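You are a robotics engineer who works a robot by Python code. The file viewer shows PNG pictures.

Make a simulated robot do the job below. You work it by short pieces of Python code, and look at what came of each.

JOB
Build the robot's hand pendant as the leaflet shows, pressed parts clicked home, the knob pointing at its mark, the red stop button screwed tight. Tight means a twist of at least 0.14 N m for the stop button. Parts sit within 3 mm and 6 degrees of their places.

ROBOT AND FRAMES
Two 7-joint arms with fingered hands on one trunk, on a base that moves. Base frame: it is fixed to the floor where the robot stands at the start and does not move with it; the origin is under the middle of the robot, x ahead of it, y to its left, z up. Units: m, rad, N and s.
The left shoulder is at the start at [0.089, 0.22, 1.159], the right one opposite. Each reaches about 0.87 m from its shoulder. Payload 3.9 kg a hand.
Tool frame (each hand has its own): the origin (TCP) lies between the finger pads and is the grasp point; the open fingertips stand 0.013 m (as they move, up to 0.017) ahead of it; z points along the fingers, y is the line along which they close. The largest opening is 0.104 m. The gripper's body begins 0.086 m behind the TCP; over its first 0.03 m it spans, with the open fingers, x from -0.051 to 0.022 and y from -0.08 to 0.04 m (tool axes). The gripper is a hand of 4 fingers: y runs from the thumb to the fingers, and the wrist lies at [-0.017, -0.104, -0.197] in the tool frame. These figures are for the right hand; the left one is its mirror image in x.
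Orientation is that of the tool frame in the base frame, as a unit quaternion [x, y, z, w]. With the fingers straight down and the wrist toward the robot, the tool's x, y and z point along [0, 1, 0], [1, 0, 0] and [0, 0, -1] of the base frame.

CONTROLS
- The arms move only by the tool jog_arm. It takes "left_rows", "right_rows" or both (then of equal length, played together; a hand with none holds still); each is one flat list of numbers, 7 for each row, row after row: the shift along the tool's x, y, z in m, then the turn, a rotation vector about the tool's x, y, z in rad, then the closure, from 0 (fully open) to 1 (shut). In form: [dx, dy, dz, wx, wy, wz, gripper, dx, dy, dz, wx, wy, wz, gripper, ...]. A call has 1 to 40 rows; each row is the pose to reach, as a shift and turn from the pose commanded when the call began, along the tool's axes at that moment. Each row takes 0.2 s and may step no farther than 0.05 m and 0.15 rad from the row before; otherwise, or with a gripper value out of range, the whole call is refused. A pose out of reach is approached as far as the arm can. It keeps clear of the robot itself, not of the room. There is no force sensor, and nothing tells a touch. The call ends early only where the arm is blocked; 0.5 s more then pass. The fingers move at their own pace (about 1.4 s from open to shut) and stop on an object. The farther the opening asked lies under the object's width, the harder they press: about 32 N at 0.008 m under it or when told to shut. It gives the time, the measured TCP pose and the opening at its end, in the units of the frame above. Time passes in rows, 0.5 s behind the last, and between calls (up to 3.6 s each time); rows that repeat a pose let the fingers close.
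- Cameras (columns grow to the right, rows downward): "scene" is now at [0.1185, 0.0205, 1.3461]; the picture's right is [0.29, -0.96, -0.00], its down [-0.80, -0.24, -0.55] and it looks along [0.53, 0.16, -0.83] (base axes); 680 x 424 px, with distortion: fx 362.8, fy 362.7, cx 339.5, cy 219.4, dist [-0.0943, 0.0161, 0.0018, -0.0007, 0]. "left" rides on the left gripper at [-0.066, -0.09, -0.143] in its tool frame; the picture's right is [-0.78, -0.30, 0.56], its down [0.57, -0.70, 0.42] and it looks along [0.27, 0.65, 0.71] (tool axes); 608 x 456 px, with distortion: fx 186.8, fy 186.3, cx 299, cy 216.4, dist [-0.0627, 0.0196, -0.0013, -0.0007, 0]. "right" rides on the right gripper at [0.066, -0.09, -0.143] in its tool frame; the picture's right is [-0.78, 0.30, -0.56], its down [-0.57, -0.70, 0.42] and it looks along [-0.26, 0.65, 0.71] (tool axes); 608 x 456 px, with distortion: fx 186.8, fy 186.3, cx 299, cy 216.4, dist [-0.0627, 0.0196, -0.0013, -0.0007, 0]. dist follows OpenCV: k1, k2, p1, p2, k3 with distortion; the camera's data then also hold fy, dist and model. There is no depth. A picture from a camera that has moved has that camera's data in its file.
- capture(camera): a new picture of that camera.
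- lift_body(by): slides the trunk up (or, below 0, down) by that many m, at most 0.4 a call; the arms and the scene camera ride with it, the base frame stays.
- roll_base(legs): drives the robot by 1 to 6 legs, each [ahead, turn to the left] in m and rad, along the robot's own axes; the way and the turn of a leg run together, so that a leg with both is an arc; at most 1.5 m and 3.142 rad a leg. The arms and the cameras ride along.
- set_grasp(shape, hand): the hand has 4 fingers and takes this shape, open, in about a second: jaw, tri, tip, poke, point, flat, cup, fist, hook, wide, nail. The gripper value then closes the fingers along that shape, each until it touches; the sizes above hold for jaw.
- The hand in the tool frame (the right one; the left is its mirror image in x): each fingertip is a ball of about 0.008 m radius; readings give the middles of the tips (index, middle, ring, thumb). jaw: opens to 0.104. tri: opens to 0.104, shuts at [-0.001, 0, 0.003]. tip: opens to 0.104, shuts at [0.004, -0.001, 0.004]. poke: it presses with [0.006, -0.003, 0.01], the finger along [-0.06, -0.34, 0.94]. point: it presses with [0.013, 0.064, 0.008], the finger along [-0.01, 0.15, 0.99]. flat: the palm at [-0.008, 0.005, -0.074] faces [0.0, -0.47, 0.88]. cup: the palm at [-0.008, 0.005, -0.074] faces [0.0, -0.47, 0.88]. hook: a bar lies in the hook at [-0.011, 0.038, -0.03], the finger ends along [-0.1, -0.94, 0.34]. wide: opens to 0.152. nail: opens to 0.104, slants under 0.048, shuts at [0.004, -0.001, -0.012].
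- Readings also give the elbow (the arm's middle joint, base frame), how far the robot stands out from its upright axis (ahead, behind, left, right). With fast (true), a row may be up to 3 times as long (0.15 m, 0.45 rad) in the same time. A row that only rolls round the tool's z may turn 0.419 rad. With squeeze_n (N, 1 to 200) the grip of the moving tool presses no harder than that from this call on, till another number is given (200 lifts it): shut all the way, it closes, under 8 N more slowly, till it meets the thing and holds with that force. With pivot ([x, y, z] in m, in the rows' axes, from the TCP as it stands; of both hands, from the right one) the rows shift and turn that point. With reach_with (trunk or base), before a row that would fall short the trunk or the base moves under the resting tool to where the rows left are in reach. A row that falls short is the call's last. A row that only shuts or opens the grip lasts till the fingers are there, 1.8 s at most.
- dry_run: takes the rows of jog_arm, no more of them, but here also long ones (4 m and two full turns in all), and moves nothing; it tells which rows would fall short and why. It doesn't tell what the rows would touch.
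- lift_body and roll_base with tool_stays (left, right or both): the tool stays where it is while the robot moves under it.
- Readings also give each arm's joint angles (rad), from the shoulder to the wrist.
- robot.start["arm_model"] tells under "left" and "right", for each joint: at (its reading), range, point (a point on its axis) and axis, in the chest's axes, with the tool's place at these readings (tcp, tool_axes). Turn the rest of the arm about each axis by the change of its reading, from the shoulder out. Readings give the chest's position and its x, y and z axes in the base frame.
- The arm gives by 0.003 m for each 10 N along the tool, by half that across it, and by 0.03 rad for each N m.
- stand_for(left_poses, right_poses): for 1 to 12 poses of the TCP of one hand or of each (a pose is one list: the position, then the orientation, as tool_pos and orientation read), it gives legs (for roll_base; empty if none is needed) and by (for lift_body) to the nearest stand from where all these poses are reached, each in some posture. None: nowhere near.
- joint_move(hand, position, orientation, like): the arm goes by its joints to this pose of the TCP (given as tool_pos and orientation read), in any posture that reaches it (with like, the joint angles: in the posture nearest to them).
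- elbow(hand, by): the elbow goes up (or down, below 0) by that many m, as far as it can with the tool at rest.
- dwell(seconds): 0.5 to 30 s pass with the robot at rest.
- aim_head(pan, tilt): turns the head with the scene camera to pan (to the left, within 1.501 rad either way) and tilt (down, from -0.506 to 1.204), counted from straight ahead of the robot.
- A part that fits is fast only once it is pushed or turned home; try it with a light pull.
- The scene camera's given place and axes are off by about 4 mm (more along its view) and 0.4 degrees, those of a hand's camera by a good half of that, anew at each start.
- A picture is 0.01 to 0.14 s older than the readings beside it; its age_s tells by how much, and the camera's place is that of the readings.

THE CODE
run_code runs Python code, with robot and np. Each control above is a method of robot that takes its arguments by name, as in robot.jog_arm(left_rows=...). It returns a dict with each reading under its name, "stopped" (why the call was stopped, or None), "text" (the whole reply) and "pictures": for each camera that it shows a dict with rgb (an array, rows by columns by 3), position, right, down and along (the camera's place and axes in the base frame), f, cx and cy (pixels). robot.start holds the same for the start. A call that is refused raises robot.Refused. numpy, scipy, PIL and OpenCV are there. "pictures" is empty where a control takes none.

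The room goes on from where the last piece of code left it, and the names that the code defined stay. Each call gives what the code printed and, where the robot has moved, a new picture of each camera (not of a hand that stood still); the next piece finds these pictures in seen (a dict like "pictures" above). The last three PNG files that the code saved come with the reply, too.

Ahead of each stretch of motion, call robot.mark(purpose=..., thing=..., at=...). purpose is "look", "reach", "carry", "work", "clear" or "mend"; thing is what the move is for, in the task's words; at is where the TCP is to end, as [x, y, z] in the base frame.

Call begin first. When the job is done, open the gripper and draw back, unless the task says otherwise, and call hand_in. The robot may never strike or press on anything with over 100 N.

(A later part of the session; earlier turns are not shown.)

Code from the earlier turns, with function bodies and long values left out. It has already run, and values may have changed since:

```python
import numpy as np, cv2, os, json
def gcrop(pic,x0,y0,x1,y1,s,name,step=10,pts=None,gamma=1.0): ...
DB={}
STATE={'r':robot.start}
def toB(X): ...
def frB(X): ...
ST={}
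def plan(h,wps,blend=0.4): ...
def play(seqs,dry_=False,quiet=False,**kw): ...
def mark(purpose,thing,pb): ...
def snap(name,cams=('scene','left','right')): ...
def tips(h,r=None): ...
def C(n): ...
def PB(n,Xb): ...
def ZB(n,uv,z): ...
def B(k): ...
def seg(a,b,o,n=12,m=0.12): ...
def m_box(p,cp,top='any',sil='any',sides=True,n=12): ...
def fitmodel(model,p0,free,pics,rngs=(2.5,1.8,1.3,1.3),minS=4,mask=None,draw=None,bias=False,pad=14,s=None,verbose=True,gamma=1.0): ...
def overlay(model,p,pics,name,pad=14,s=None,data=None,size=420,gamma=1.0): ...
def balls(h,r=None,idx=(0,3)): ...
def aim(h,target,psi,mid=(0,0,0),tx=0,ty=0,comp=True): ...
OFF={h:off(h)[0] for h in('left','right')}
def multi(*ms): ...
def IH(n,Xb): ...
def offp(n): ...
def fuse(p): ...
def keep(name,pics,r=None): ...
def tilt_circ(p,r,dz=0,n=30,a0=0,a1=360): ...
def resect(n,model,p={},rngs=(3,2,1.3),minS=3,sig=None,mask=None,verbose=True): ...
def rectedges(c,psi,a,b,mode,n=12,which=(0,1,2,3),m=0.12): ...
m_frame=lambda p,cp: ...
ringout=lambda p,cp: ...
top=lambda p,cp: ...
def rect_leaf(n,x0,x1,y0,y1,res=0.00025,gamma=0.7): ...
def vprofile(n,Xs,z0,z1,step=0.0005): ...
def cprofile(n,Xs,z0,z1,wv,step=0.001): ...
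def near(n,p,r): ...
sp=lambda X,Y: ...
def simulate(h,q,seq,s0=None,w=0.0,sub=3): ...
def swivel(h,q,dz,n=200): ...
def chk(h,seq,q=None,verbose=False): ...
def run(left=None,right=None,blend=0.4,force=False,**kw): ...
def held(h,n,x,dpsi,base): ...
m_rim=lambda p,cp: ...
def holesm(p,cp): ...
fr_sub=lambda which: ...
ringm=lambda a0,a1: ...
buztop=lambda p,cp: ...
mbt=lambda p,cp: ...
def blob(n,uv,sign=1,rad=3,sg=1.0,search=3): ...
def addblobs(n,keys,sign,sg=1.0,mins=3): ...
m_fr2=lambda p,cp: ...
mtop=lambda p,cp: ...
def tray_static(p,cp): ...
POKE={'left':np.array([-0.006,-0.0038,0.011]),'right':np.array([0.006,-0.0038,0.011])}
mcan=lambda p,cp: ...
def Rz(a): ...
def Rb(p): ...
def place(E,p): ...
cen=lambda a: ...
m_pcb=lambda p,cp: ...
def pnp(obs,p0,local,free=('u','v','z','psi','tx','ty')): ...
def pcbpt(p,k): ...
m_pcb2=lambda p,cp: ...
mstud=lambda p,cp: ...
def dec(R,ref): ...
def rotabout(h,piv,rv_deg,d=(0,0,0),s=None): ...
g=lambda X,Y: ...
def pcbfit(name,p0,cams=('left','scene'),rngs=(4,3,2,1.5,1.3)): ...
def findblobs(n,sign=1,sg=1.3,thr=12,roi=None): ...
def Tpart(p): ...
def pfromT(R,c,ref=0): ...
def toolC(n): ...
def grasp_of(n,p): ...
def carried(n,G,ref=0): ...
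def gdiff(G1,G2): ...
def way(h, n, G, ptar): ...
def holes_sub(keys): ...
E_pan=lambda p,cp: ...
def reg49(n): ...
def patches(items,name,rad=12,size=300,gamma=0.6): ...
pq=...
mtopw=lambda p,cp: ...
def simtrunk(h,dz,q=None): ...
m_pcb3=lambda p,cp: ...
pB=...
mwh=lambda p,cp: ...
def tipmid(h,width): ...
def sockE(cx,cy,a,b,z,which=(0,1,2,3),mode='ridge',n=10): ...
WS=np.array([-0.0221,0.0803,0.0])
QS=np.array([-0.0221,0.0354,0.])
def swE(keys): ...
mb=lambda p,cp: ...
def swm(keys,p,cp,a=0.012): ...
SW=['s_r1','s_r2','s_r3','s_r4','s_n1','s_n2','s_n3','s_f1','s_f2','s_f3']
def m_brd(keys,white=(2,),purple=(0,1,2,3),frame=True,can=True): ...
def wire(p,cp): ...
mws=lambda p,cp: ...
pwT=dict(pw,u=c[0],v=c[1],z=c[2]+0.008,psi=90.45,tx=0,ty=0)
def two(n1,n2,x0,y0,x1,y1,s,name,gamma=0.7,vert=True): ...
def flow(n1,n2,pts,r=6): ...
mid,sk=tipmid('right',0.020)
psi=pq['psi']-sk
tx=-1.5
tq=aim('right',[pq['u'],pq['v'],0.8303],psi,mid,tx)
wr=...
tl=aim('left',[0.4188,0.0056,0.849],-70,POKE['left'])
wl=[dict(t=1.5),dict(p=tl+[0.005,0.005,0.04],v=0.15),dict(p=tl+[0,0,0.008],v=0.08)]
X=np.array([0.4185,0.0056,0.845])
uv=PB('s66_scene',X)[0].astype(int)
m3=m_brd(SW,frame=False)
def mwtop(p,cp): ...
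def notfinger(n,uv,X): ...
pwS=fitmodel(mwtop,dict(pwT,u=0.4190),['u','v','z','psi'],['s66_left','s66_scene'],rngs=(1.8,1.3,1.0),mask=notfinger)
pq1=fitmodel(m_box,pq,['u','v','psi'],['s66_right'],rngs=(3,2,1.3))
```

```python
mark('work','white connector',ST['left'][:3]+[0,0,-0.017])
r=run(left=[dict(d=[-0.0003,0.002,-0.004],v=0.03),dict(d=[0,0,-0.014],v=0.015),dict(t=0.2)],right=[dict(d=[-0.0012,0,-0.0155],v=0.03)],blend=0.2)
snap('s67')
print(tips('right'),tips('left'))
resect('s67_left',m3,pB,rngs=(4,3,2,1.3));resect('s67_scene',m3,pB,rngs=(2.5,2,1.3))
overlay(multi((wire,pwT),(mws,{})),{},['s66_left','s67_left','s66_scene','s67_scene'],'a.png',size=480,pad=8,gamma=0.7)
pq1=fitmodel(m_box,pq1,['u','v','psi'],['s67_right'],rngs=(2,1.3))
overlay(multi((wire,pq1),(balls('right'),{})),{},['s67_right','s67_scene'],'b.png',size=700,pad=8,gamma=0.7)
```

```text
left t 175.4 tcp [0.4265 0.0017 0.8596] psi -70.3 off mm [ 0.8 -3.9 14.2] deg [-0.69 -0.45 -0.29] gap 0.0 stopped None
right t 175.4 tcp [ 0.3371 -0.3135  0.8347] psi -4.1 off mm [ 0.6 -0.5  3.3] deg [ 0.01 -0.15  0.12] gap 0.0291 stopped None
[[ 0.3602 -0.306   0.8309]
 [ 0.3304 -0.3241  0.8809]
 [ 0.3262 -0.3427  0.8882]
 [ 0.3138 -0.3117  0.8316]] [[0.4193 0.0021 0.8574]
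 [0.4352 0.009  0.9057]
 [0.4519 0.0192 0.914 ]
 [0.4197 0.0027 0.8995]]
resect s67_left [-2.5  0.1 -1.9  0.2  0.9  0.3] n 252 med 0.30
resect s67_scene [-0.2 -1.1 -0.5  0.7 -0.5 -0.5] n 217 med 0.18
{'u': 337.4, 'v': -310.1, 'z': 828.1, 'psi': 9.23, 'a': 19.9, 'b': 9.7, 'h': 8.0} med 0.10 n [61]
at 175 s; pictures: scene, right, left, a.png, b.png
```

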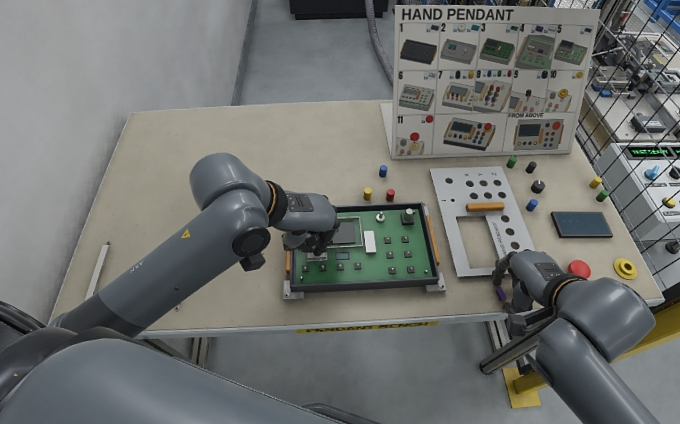

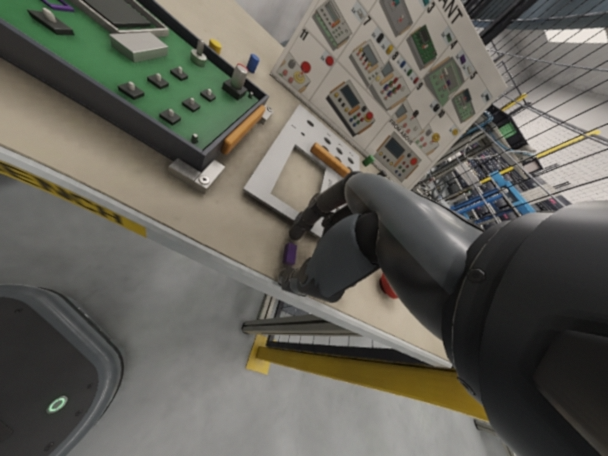

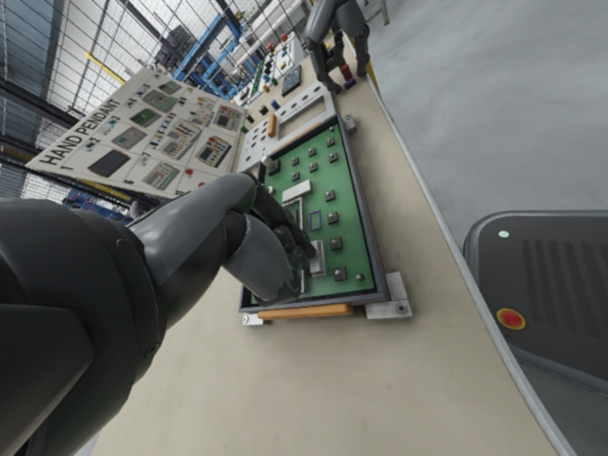

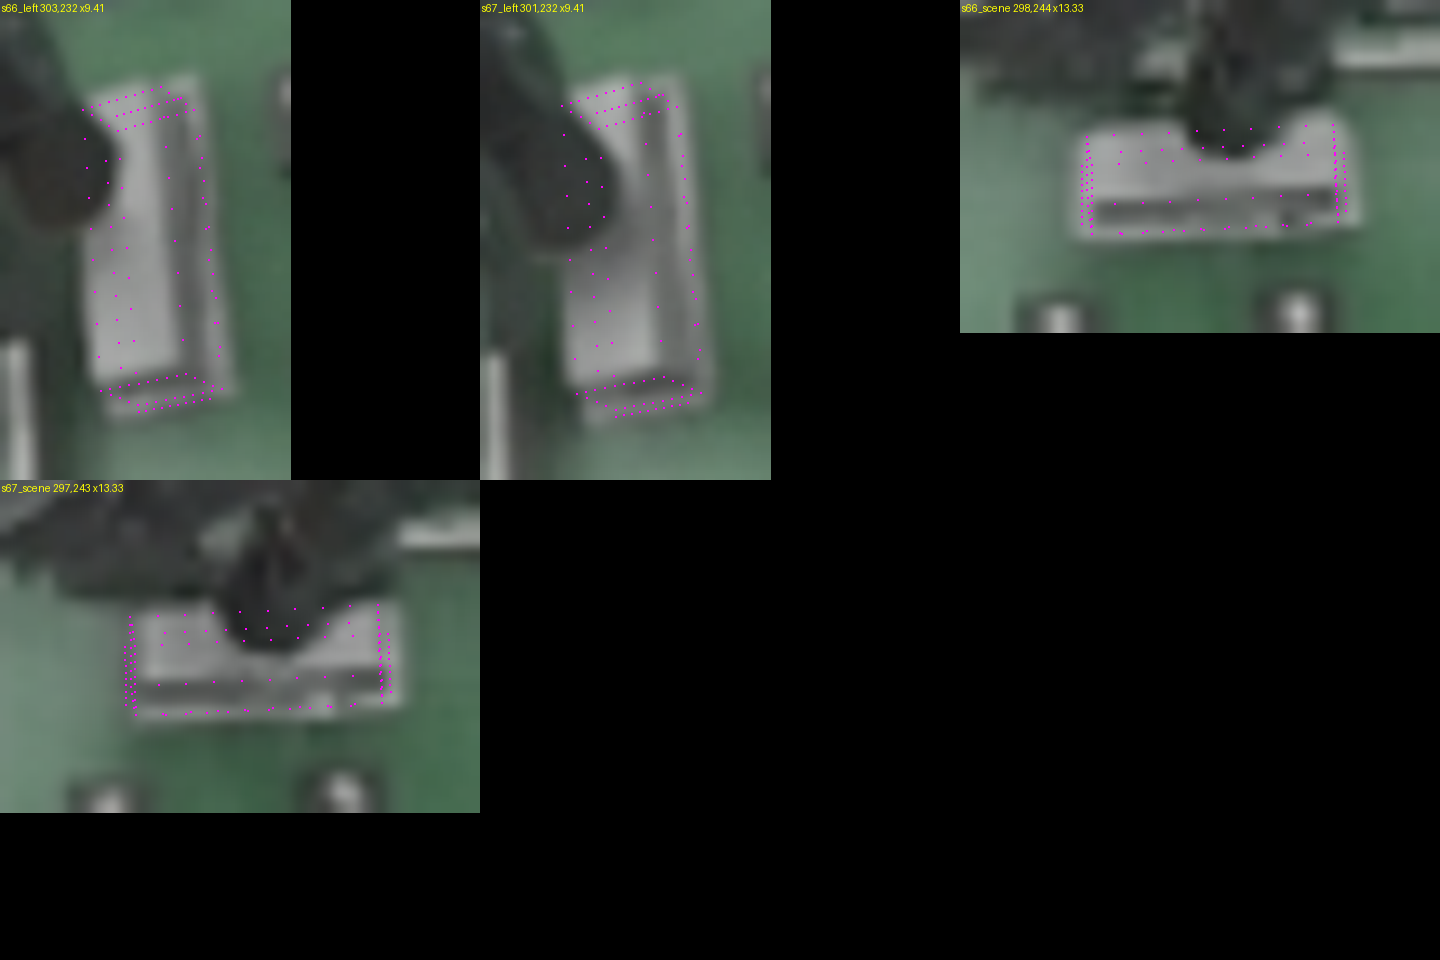

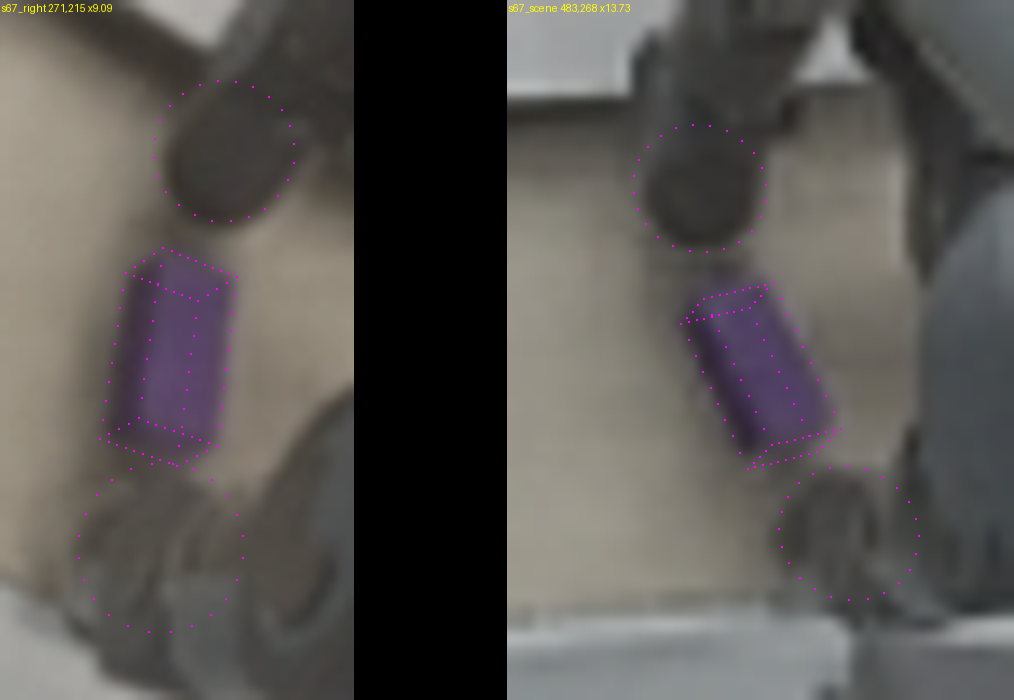

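```python
for key in['h_nl','h_nr','h_fl','h_fr']:
    X=pcbpt(pB,key);X[2]=0.838;c=[]
    for n in DB:
        i=int(n[1:].split('_')[0])
        if 'scene' in n or i>48:continue
        cam=C(n);cp=toB(cam['position']);uv=PB(n,X)[0]
        if (frB(X)-cam['position'])@cam['along']>0 and 10<uv[0]<598 and 10<uv[1]<446:
            d=np.linalg.norm(cp-X);c.append((round(d,3),n,round(np.degrees(np.arcsin((cp[2]-X[2])/d)))))
    print(key,sorted(c)[:14])
```

```text
h_nl [(np.float64(0.197), 's29_right', 45), (np.float64(0.2), 's28_right', 45), (np.float64(0.207), 's27_right', 48), (np.float64(0.241), 's20_left', 75), (np.float64(0.247), 's46_left', 46), (np.float64(0.261), 's47_left', 56), (np.float64(0.264), 's45_left', 39), (np.float64(0.265), 's43_left', 31), (np.float64(0.266), 's42_left', 31), (np.float64(0.274), 's44_left', 34), (np.float64(0.278), 's21_left', 54), (np.float64(0.283), 's41_left', 37), (np.float64(0.285), 's22_left', 52), (np.float64(0.285), 's23_left', 52)]
h_nr [(np.float64(0.152), 's30_right', 78), (np.float64(0.195), 's13_left', 37), (np.float64(0.197), 's48_left', 77), (np.float64(0.198), 's10_left', 35), (np.float64(0.198), 's11_left', 35), (np.float64(0.202), 's16_left', 47), (np.float64(0.202), 's9_left', 37), (np.float64(0.203), 's19_left', 45), (np.float64(0.205), 's12_left', 46), (np.float64(0.205), 's17_left', 45), (np.float64(0.206), 's14_left', 46), (np.float64(0.208), 's18_left', 46), (np.float64(0.223), 's15_left', 50), (np.float64(0.251), 's6_left', 48)]
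h_fl [(np.float64(0.235), 's29_right', 36), (np.float64(0.238), 's28_right', 37), (np.float64(0.245), 's27_right', 39), (np.float64(0.281), 's20_left', 56), (np.float64(0.281), 's21_left', 53), (np.float64(0.29), 's22_left', 51), (np.float64(0.29), 's23_left', 50), (np.float64(0.293), 's46_left', 38), (np.float64(0.299), 's47_left', 46), (np.float64(0.312), 's30_right', 28), (np.float64(0.314), 's45_left', 32), (np.float64(0.318), 's42_left', 25), (np.float64(0.318), 's43_left', 26), (np.float64(0.326), 's44_left', 28)]
h_fr [(np.float64(0.155), 's4_left', 65), (np.float64(0.155), 's5_left', 65), (np.float64(0.156), 's7_left', 47), (np.float64(0.156), 's8_left', 45), (np.float64(0.195), 's30_right', 50), (np.float64(0.204), 's6_left', 66), (np.float64(0.228), 's2_left', 73), (np.float64(0.228), 's3_left', 73), (np.float64(0.231), 's48_left', 56), (np.float64(0.236), 's16_left', 39), (np.float64(0.238), 's19_left', 37), (np.float64(0.24), 's17_left', 37), (np.float64(0.241), 's12_left', 37), (np.float64(0.242), 's14_left', 37)]
at 175 s; pictures: none, as the robot has not moved
```

```python
def XP(k,z):
    X=pcbpt(pB,k);X[2]=z;return X
patches([(n,XP('h_nr',0.838)) for n in['s13_left','s10_left','s16_left','s66_right']],'a.png',rad=18,size=370,gamma=0.5)
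patches([('s7_left',XP('h_fr',0.838)),('s8_left',XP('h_fr',0.838)),('s29_right',XP('h_nl',0.838)),('s67_left',XP('h_nl',0.838))],'b.png',rad=18,size=370,gamma=0.5)
```

```text
at 175 s; pictures: a.png, b.png
```

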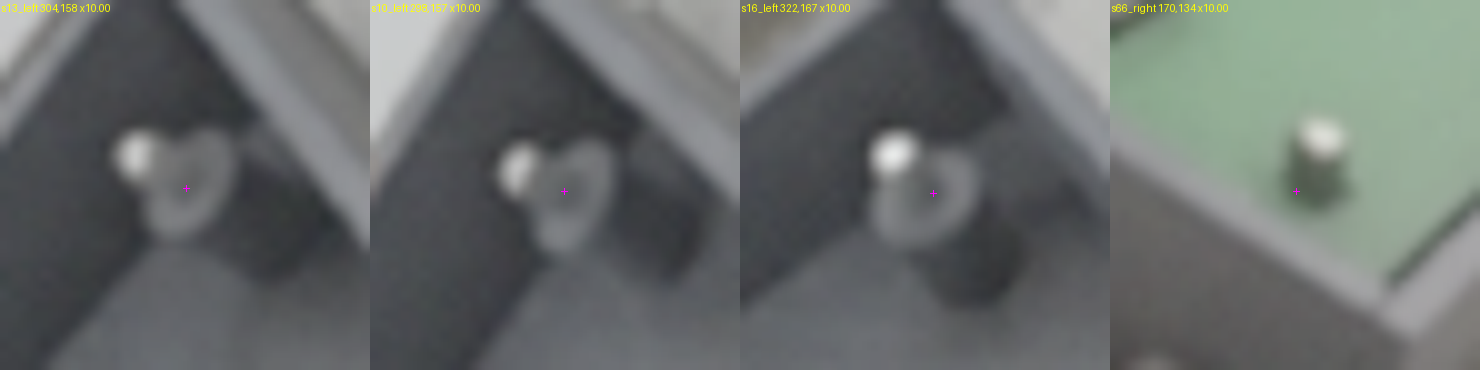

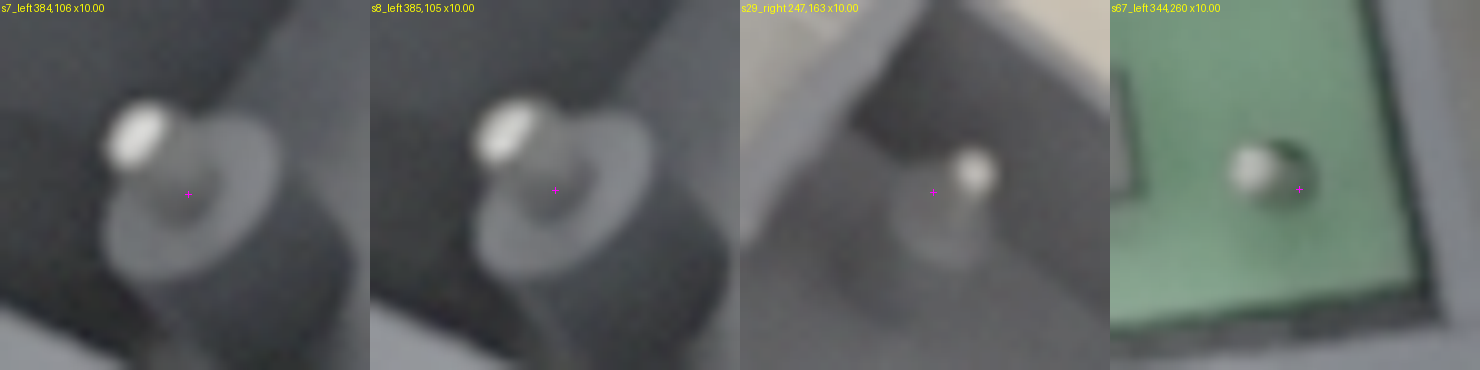

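```python
tl=aim('left',[0.4415,-0.090,0.8485],-70,POKE['left'])+[0,0.002,0.0015];print(tl)
mark('work','board',tl+[0,0,-0.016])
wl=[dict(d=[0,0,0.03],v=0.08),dict(p=tl+[0,0.005,0.02],v=0.15),dict(p=tl+[0,0,0.002],v=0.06),dict(d=[0,0,-0.018],v=0.02),dict(t=0.2)]
r=run(left=wl,right=[dict(g=1,t=0.2)],squeeze_n=6,blend=0.3)
snap('s68')
print(tips('right'),np.array(r['right_fingertips'])*1e3,tips('left'))
pq1=fitmodel(m_box,pq1,['u','v','psi'],['s68_right'],rngs=(2,1.3))
overlay(multi((wire,pq1),(balls('right'),{})),{},['s68_right','s68_scene'],'b.png',size=700,pad=8,gamma=0.7)
```

```text
[ 0.4487 -0.09    0.8564]
left t 178.7 tcp [ 0.4483 -0.0945  0.8596] psi -70.4 off mm [-0.4 -4.5 19.2] deg [-1.15 -0.56 -0.44] gap 0.0 stopped None
right t 178.7 tcp [ 0.3364 -0.3129  0.8347] psi -4.1 off mm [-0.1  0.1  3.3] deg [ 0.01 -0.15  0.12] gap 0.0178 stopped None
[[ 0.3525 -0.3054  0.8314]
 [ 0.3322 -0.3236  0.8933]
 [ 0.3269 -0.3423  0.8988]
 [ 0.3204 -0.3135  0.832 ]] [[  8.6  15.4   3.8]
 [-10.9  -1.8 -58.7]
 [-29.9  -5.6 -64.3]
 [ -1.7 -16.    2.2]] [[ 0.4413 -0.0939  0.858 ]
 [ 0.457  -0.0868  0.9056]
 [ 0.4737 -0.0766  0.9139]
 [ 0.4409 -0.093   0.8994]]
{'u': 337.2, 'v': -309.5, 'z': 828.1, 'psi': 13.58, 'a': 19.9, 'b': 9.7, 'h': 8.0} med 0.10 n [34]
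at 179 s; pictures: scene, right, left, b.png
```

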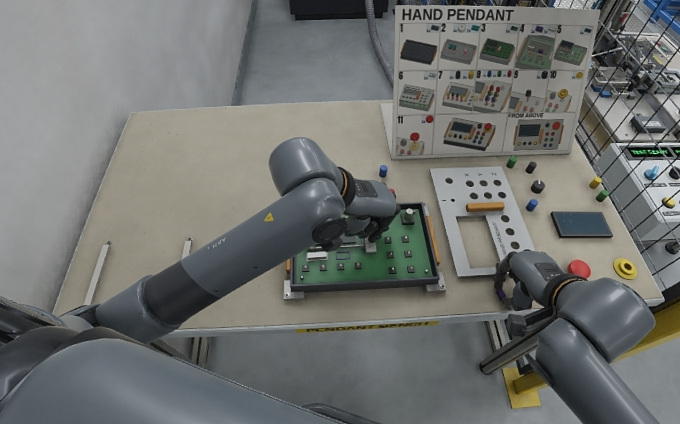

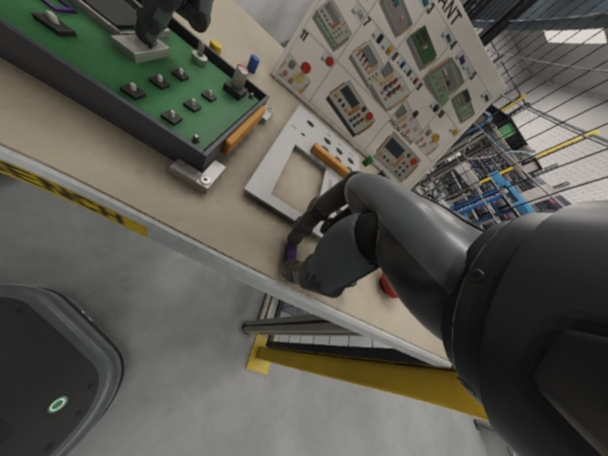

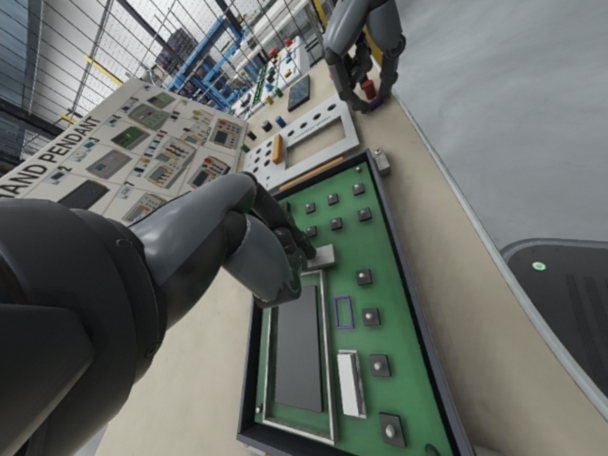

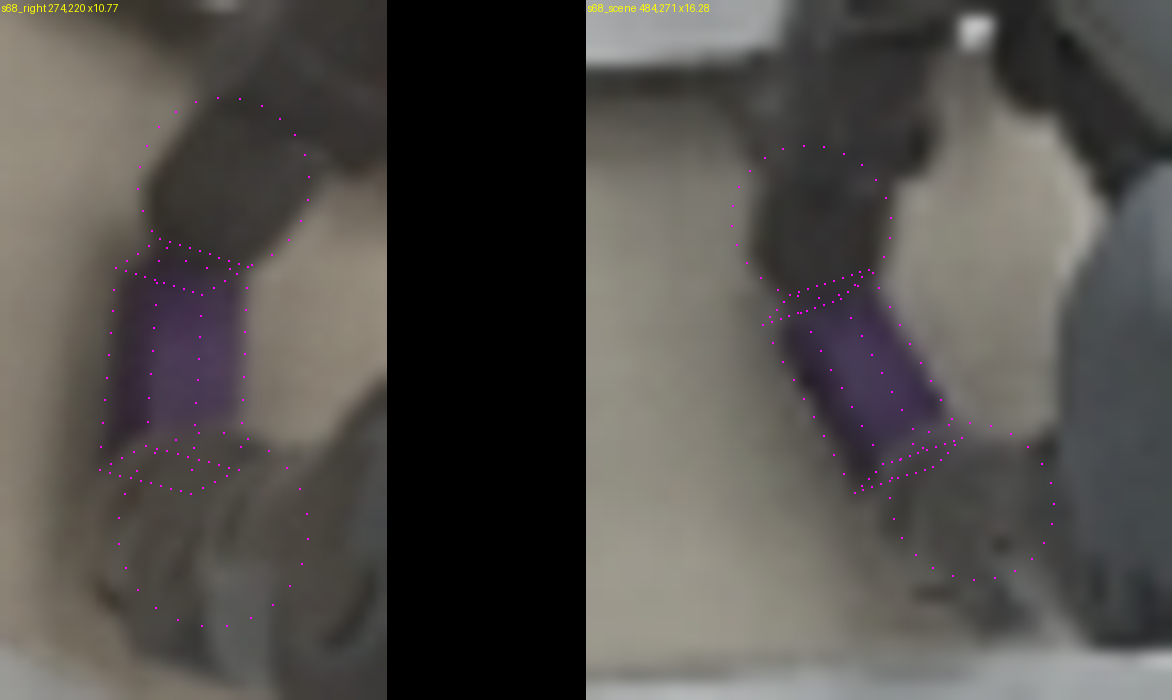

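```python
T=np.array(STATE['r']['right_fingertips']);midq=(T[0]+T[3])/2
Gq=grasp_of('s68_right',dict(pq1,tx=0,ty=0));print(Gq[1]*1e3,midq*1e3)
s=ST['right']
mark('carry','purple part',[0.4188,-0.0394,0.86])
r=run(left=[dict(d=[0,0,0.04],v=0.08),dict(p=[0.53,0.10,0.935],v=0.22)],right=[dict(t=0.6),dict(z=s[2]+0.010,v=0.03),dict(z=s[2]+0.04,v=0.06)])
print(np.array(r['right_fingertips'])*1e3)
snap('s69',['scene','right'])
p_=dict(pq,**carried('s69_right',Gq,10))
overlay(multi((wire,p_),(balls('right'),{})),{},['s69_right','s69_scene'],'b.png',size=700,pad=8,gamma=0.7)
resect('s68_left',m3,pB,rngs=(4,3,2,1.3))
pwS=fitmodel(mwtop,dict(pwT,u=0.4190),['u','v','z','psi','a','b'],['s66_left','s68_left'],rngs=(2.5,1.8,1.3,1.0),mask=notfinger)
overlay(multi((wire,pwS),(mws,{})),{},['s66_left','s68_left'],'a.png',size=700,pad=8,gamma=0.7)
```

```text
[3.6304 0.2036 6.4962] [ 3.45 -0.3   3.  ]
left t 181.8 tcp [0.5275 0.0995 0.9369] psi -70.2 off mm [-2.5 -0.5  1.9] deg [ 0.11 -0.   -0.18] gap 0.0 stopped None
right t 181.8 tcp [ 0.3371 -0.3125  0.8737] psi -4.2 off mm [0.6 0.6 2.3] deg [ 0.21 -0.03  0.03] gap 0.0171 stopped None
[[  8.6  15.4   3.8]
 [-10.9  -1.8 -58.7]
 [-29.9  -5.6 -64.3]
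 [ -0.6 -16.6   3.4]]
resect s68_left [-2.2 -1.4 -1.4 -6.2  0.8  2.2] n 217 med 0.26
{'u': 418.8, 'v': 5.1, 'z': 851.2, 'psi': 91.75, 'a': 32.3, 'b': 10.3, 'h': 8.0, 'tx': 0.0, 'ty': 0.0} med 0.09 n [26, 36]
at 182 s; pictures: scene, right, left, b.png, a.png
```

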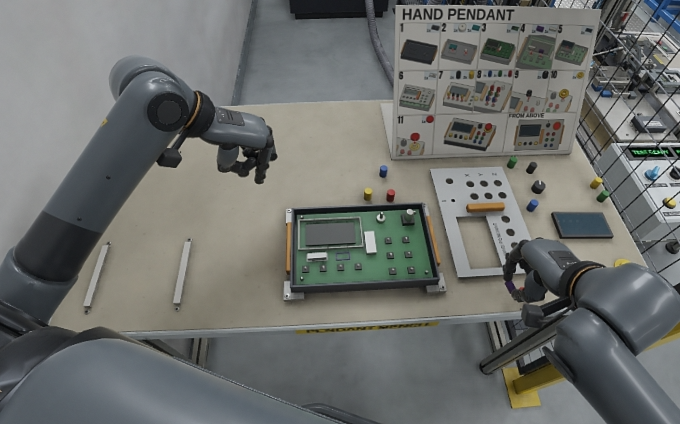

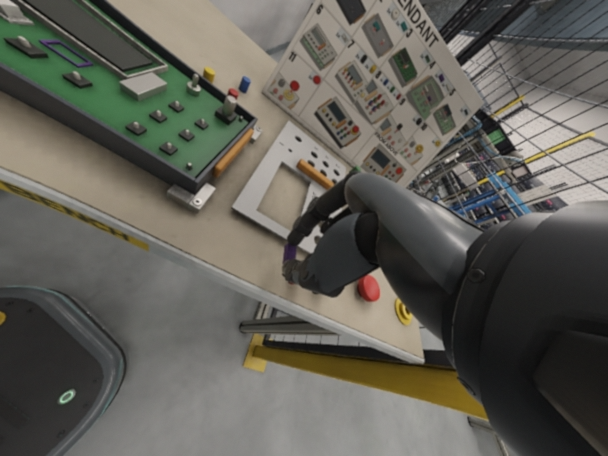

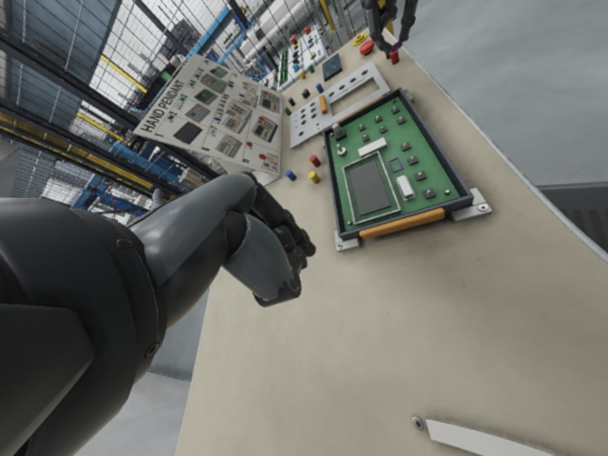

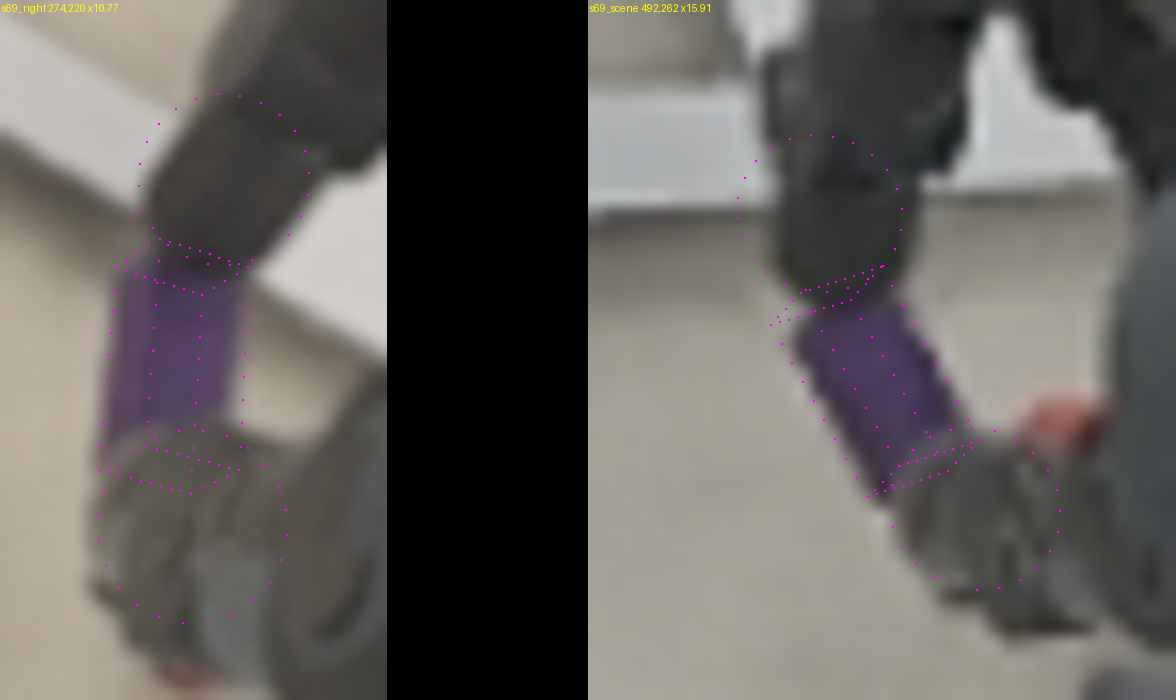

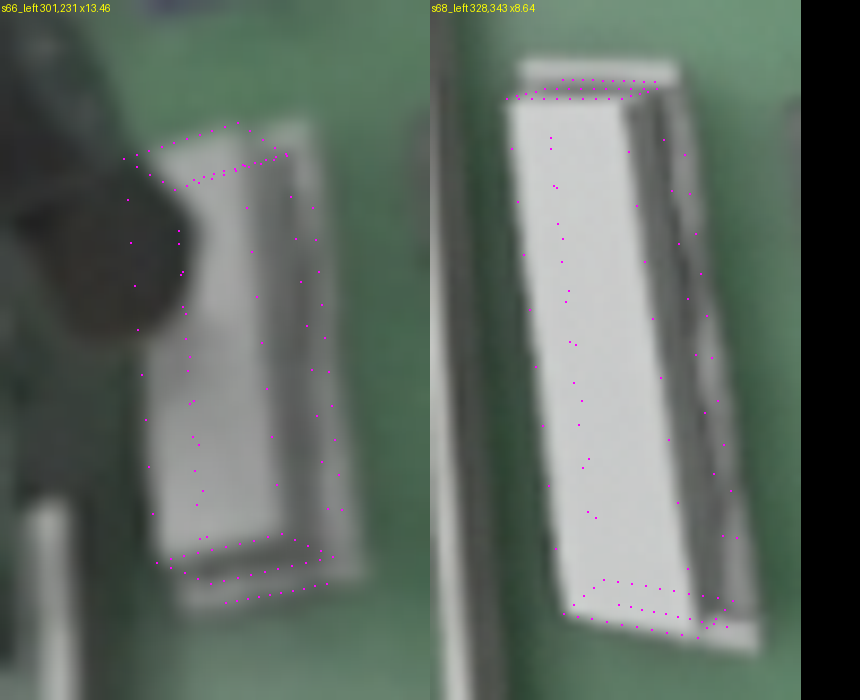

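```python
def msk(p,cp):return rectedges([p['u'],p['v'],p['z']],p['psi'],p['a'],p['b'],p['_m'],n=10,m=0.15,which=p['_w'])
c=pcbpt(pB,QS)
sq=fitmodel(msk,dict(u=c[0],v=c[1],z=0.8426,psi=0.45,a=0.013,b=0.0235,_m='valley',_w=(0,1,2,3)),['u','v','z','psi','a','b'],['s66_left','s67_left','s68_left','s59_right','s62_right'],rngs=(2,1.5,1.2),draw='a.png',gamma=0.7)
c=pcbpt(pB,WS)
sw=fitmodel(msk,dict(u=c[0],v=c[1],z=0.8426,psi=0.45,a=0.013,b=0.036,_m='ridge',_w=(1,2,3)),['u','v','z','psi','b'],['s66_left','s67_left','s68_left','s59_right'],rngs=(2,1.5,1.2),draw='b.png',gamma=0.7)
for k in['s_r2','s_r3','s_r4']:
    c=pcbpt(pB,k)
    fitmodel(lambda p,cp:rectedges([p['u'],p['v'],p['z']],0.45,p['a'],p['a'],'any',n=6,m=0.2),dict(u=c[0],v=c[1],z=0.845,a=0.012),['u','v','z','a'],['s66_left','s68_left','s59_right'],rngs=(1.5,1.2))
gcrop(DB['s68_left'],320,285,410,450,6,'c.png',gamma=0.8)
```

```text
{'u': 418.1, 'v': -38.7, 'z': 842.9, 'psi': 0.14, 'a': 12.7, 'b': 22.8} med 0.10 n [40, 40, 33, 23, 28]
{'u': 418.2, 'v': 5.1, 'z': 844.5, 'psi': 0.68, 'a': 13.0, 'b': 35.3} med 0.10 n [30, 30, 30, 19]
{'u': 397.5, 'v': -35.5, 'z': 844.1, 'a': 11.3} med 0.07 n [16, 21, 18]
{'u': 395.8, 'v': -5.3, 'z': 846.1, 'a': 12.6} med 0.15 n [14, 20, 17]
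{'u': 396.9, 'v': 25.6, 'z': 844.5, 'a': 12.0} med 0.17 n [15, 23, 12]
at 182 s; pictures: a.png, b.png, c.png
```

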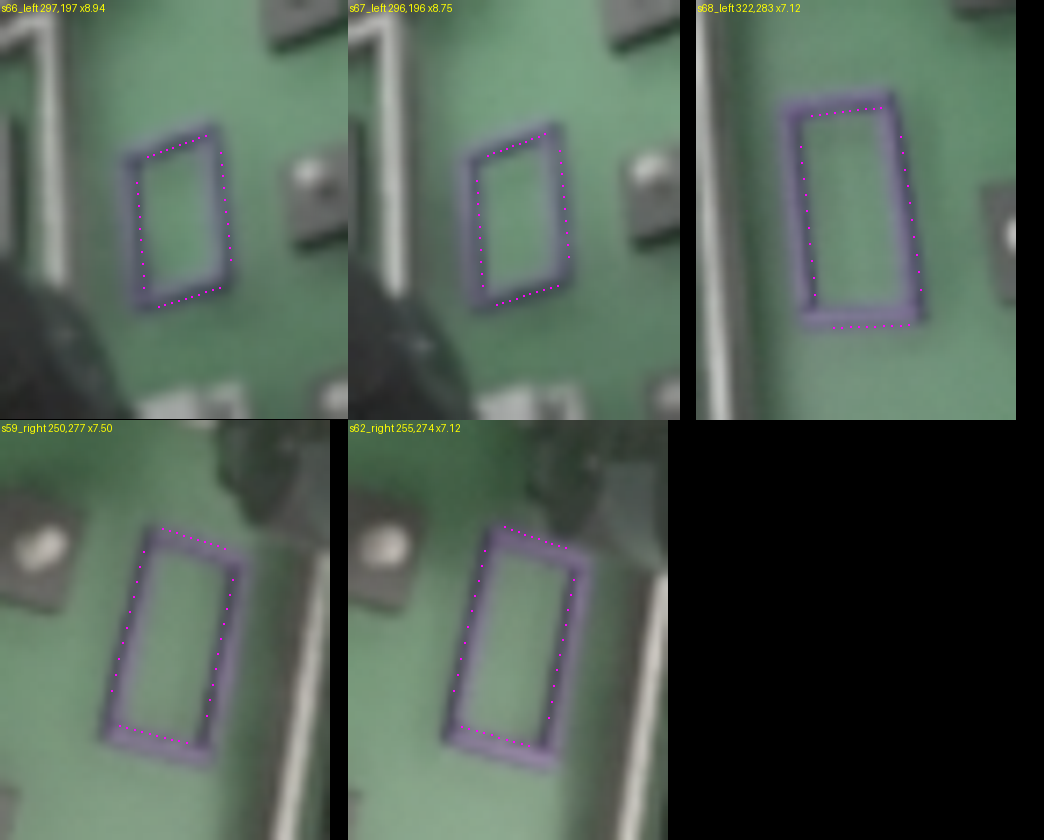

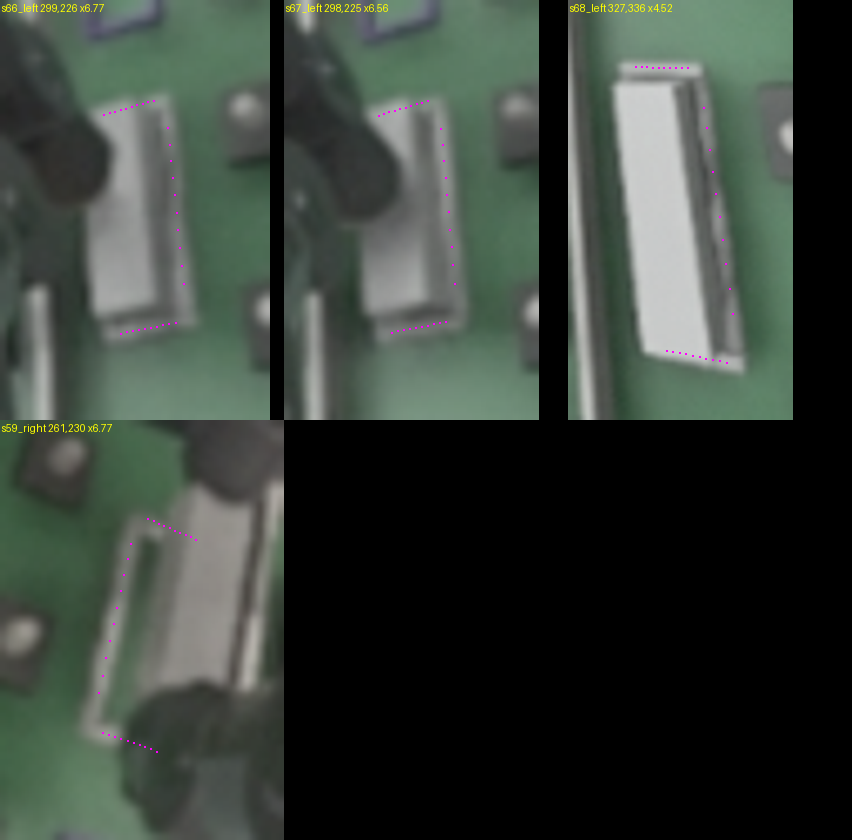

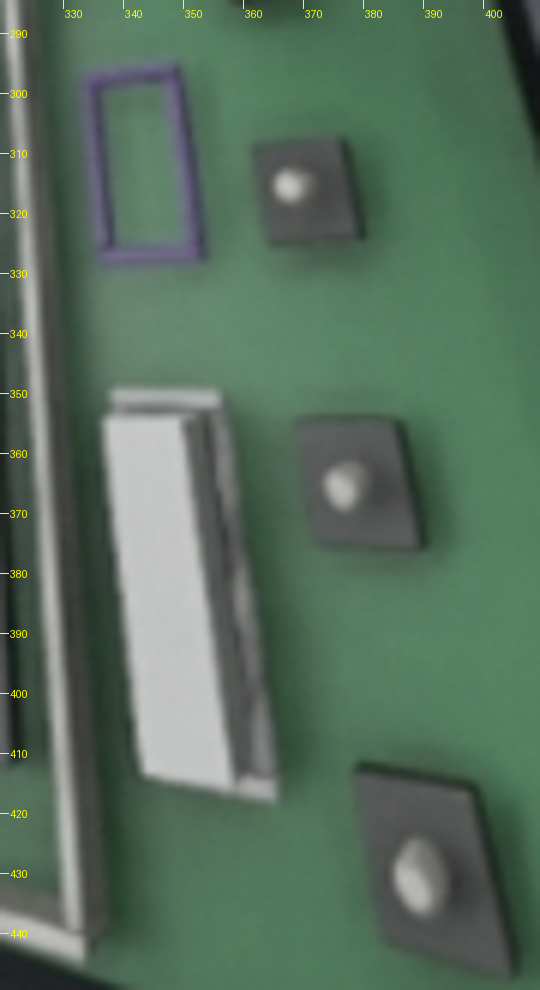

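```python
PURP=np.array([0.45,-1,0.55])
def m_sil(p,cp,mode='any',n=8,m=0.15):
    # silhouette edges of a (tilted) box, top centre u,v,z
    R=Rb(p);c=np.array([p['u'],p['v'],p['z']])-R[:,2]*p['h']/2;hs=np.array([p['a'],p['b'],p['h']])/2;E=[]
    for ax in p.get('_ax',(0,1,2)):
        i,j=[k for k in range(3) if k!=ax]
        for si in(1,-1):
            for sj in(1,-1):
                e=c+R[:,i]*si*hs[i]+R[:,j]*sj*hs[j];d=cp-e
                if (d@R[:,i]*si>0)!=(d@R[:,j]*sj>0):E.append(seg(e-R[:,ax]*hs[ax],e+R[:,ax]*hs[ax],R[:,i]*si+R[:,j]*sj,n,m)+(mode,))
    return E
p_=dict(pq,**carried('s69_right',Gq,10),_ax=(0,))
p69=fitmodel(m_sil,p_,['u','v','psi','tx'],['s69_right'],rngs=(1.5,1.2),draw='a.png')
print(p_)
Gq1=grasp_of('s69_right',dict(p_,psi=p69['psi'],v=p69['v']));Gq1=(Gq1[0],np.array([Gq1[1][0],-0.0006,Gq1[1][2]]));print(Gq1[1]*1e3)
tq_=dict(u=0.4183,v=-0.0390,z=0.8491+0.009,psi=90.4,tx=0,ty=0)
w=way('right','s69_right',Gq1,tq_);w['p']=w['p']+[0.001,0,-0.002];print(w)
wps=[dict(p=[0.355,-0.25,0.89],psi=15,v=0.15),dict(p=w['p']+np.array([-0.003,-0.02,0.024]),psi=w['psi'],tx=w['tx'],ty=w['ty'],v=0.2,w=0.6),dict(p=w['p'],v=0.06)]
print(chk('right',plan('right',wps),verbose=True))
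```

```text
{'u': 336.9, 'v': -307.8, 'z': 867.4, 'psi': 11.21, 'a': 19.9, 'b': 9.7, 'h': 8.0, 'tx': -7.54, 'ty': 0.1} med 0.04 n [15]
{'u': np.float64(0.33730547237942177), 'v': np.float64(-0.3089539252261125), 'z': np.float64(0.8674346941581573), 'psi': np.float64(13.564871932247001), 'a': np.float64(0.01990664120605486), 'b': np.float64(0.009691920651662236), 'h': np.float64(0.008038667364810214), 'tx': np.float64(0.17934647549858793), 'ty': np.float64(0.09819396972600034), '_ax': (0,)}
[ 4.7368 -0.6     6.4988]
{'p': array([ 0.4238, -0.0403,  0.8601]), 'psi': np.float64(75.01458509467517), 'tx': np.float64(-1.611003769065041), 'ty': np.float64(-0.12156062421312057)}
right {'wall': 0.476, 'fence': 0.196, 'elbow_bench': 0.114, 'j6': -1.164, 'lim': 0.06} end q [ 0.72  0.47 -1.06  1.94  1.1  -1.12 -0.35] elbow [ 0.15 -0.39  1.02]
{'wall': 0.476, 'fence': 0.196, 'elbow_bench': 0.114, 'j6': -1.164, 'lim': 0.06}
at 182 s; pictures: a.png
```

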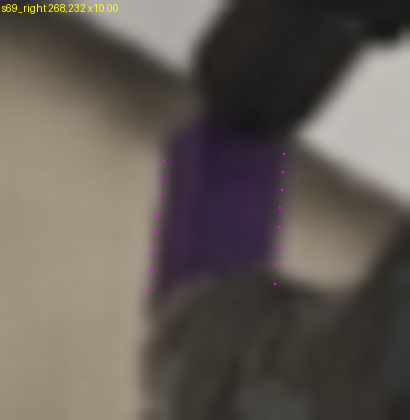

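```python
Gq1=(Gq1[0],np.array([0.0040,-0.0006,0.0065]))
w=way('right','s69_right',Gq1,tq_);w['p']=w['p']+[0.001,0,-0.003]
wps=[dict(p=[0.355,-0.25,0.89],psi=15,v=0.15),dict(p=w['p']+np.array([-0.003,-0.02,0.026]),psi=w['psi'],tx=w['tx'],ty=w['ty'],v=0.2,w=0.6),dict(p=w['p'],v=0.06)]
mark('carry','purple part',w['p'])
r=run(right=wps);print(np.array(r['right_fingertips'])*1e3)
snap('s70')
m4=m_brd(SW,white=(),purple=(),frame=True)
for n in['s70_right','s70_scene']:resect(n,m4,pB,rngs=(4,3,2,1.3))
p_=dict(pq,**carried('s70_right',Gq1,90));print(p_)
mqs=lambda p,cp:rectedges([0.4183,-0.0392,0.8440],0.45,0.0128,0.0228,'any',n=12,m=0.0)
overlay(multi((wire,p_),(mqs,{})),{},['s70_right'],'a.png',size=900,pad=10,gamma=0.7)
overlay(multi((wire,p_),(mqs,{})),{},['s70_scene'],'b.png',size=1000,pad=10,gamma=0.7)
```

```text
right t 185.5 tcp [ 0.4214 -0.0412  0.8625] psi 75.1 off mm [-1.7 -1.1  3.4] deg [ 0.33 -0.08  0.13] gap 0.0 stopped None
[[  7.1   4.3   4.1]
 [-10.6  -2.8 -52.4]
 [-29.9  -6.4 -60.1]
 [ -1.1  -4.7   2.8]]
resect s70_right [  4.1  -2.3  -0.2   0.  -10.1   7.2] n 205 med 0.23
resect s70_scene [-0.3 -0.9 -0.5  0.4 -1.2 -2.3] n 174 med 0.19
{'u': np.float64(0.4188602707343931), 'v': np.float64(-0.03853789508001763), 'z': np.float64(0.8588928932941428), 'psi': np.float64(90.4494243866177), 'a': np.float64(0.01990664120605486), 'b': np.float64(0.009691920651662236), 'h': np.float64(0.008038667364810214), 'tx': np.float64(0.18202657496987446), 'ty': np.float64(0.44984686904579857)}
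at 185 s; pictures: scene, right, a.png, b.png
```

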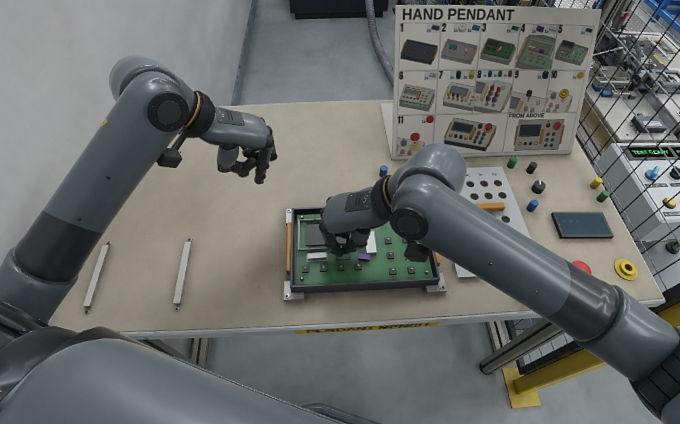

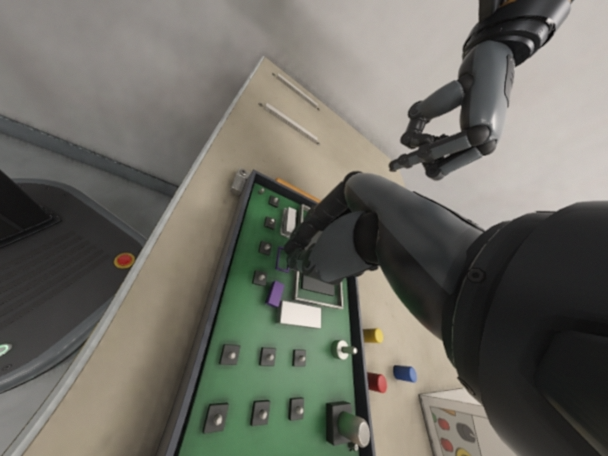

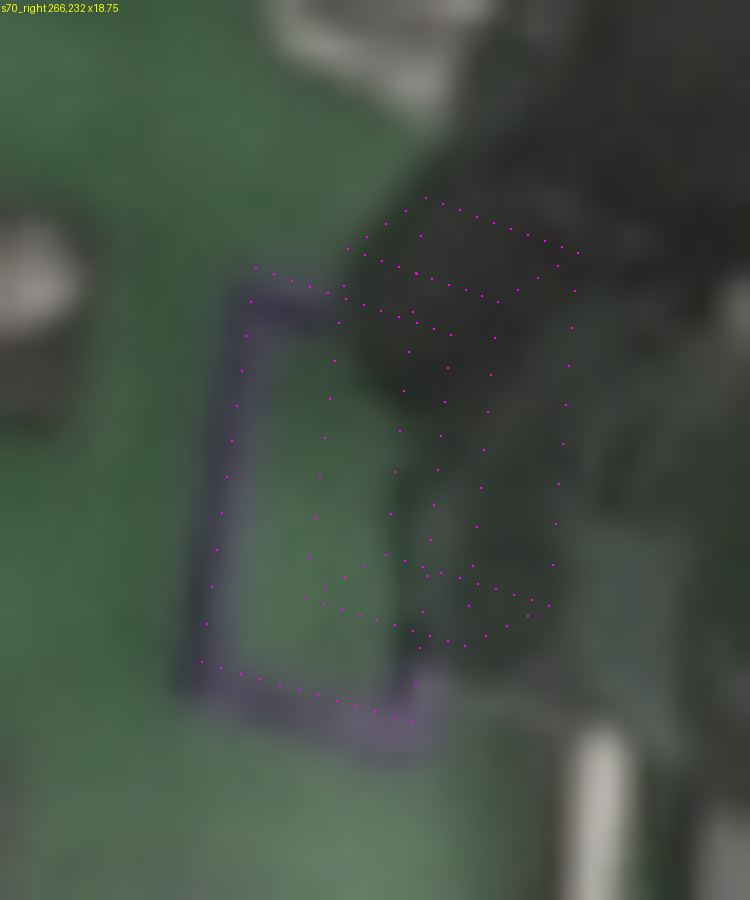

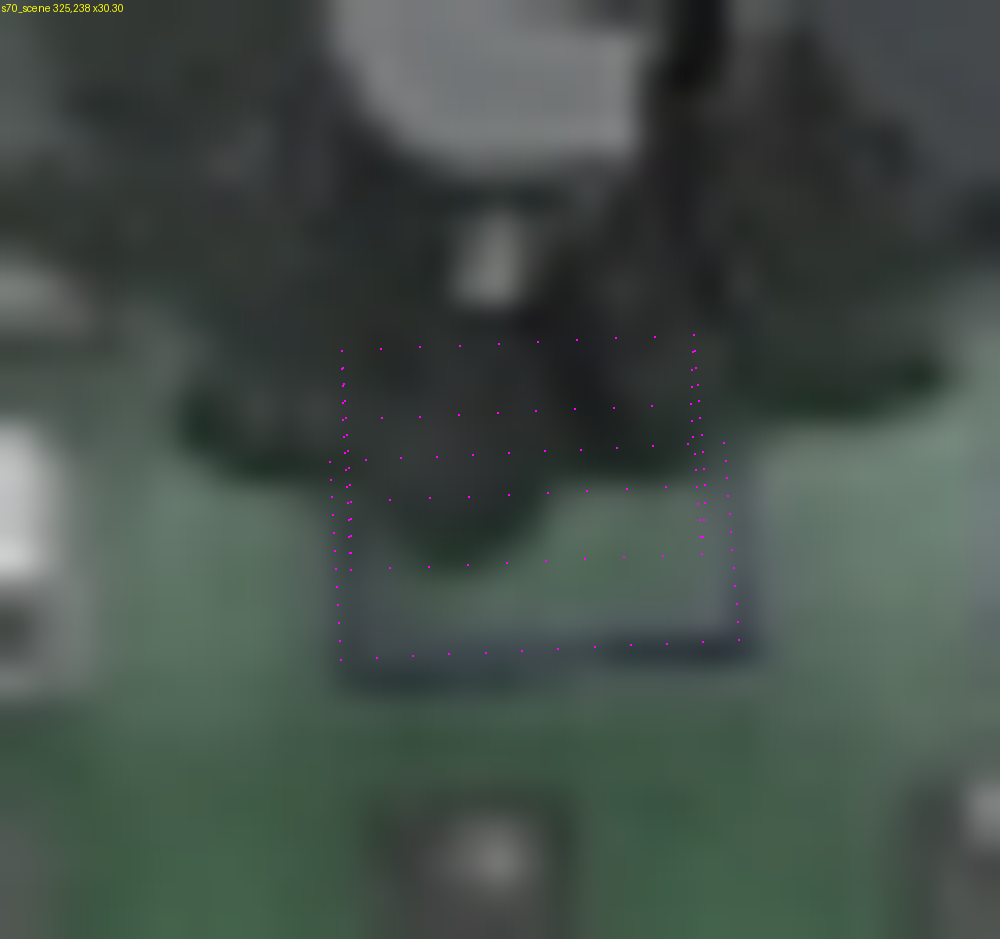

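```python
print(ZB('s70_right',np.array([[275.,293]]),0.847),ZB('s70_scene',np.array([[364.,257]]),0.847))
X=ZB('s70_right',np.array([[275.,293]]),0.847)[0]
gcrop(DB['s70_right'],245,255,335,335,10,'a.png',gamma=0.8)
gcrop(DB['s70_scene'],330,230,390,280,15,'b.png',gamma=0.8)
patches([('s70_left',X)],'c.png',rad=25,size=700)
```

```text
[ 0.413  -0.0756  0.847 ] [ 0.4124 -0.0767  0.847 ]
Traceback (most recent call last):
  File "code126", line 5, in <module>
    patches([('s70_left',X)],'c.png',rad=25,size=700)
    ~~~~~~~^^^^^^^^^^^^^^^^^^^^^^^^^^^^^^^^^^^^^^^^^^
  File "code91", line 12, in patches
    u,v=PB(n,X)[0];x0,y0=int(u)-rad,int(v)-rad;a=np.pad(DB[n]['rgb'],((rad*3,)*2,(rad*3,)*2,(0,0)))[y0+3*rad:y0+5*rad+1,x0+3*rad:x0+5*rad+1]
        ~~^^^^^
  File "code18", line 7, in PB
    def PB(n,Xb): return fproj(C(n),frB(np.asarray(Xb,float).reshape(-1,3)))
                                        ~~~~~~~~~~~~~~~~~~~~~~~~~~~~^^^^^^
ValueError: cannot reshape array of size 1 into shape (3)
at 185 s; pictures: a.png, b.png
```

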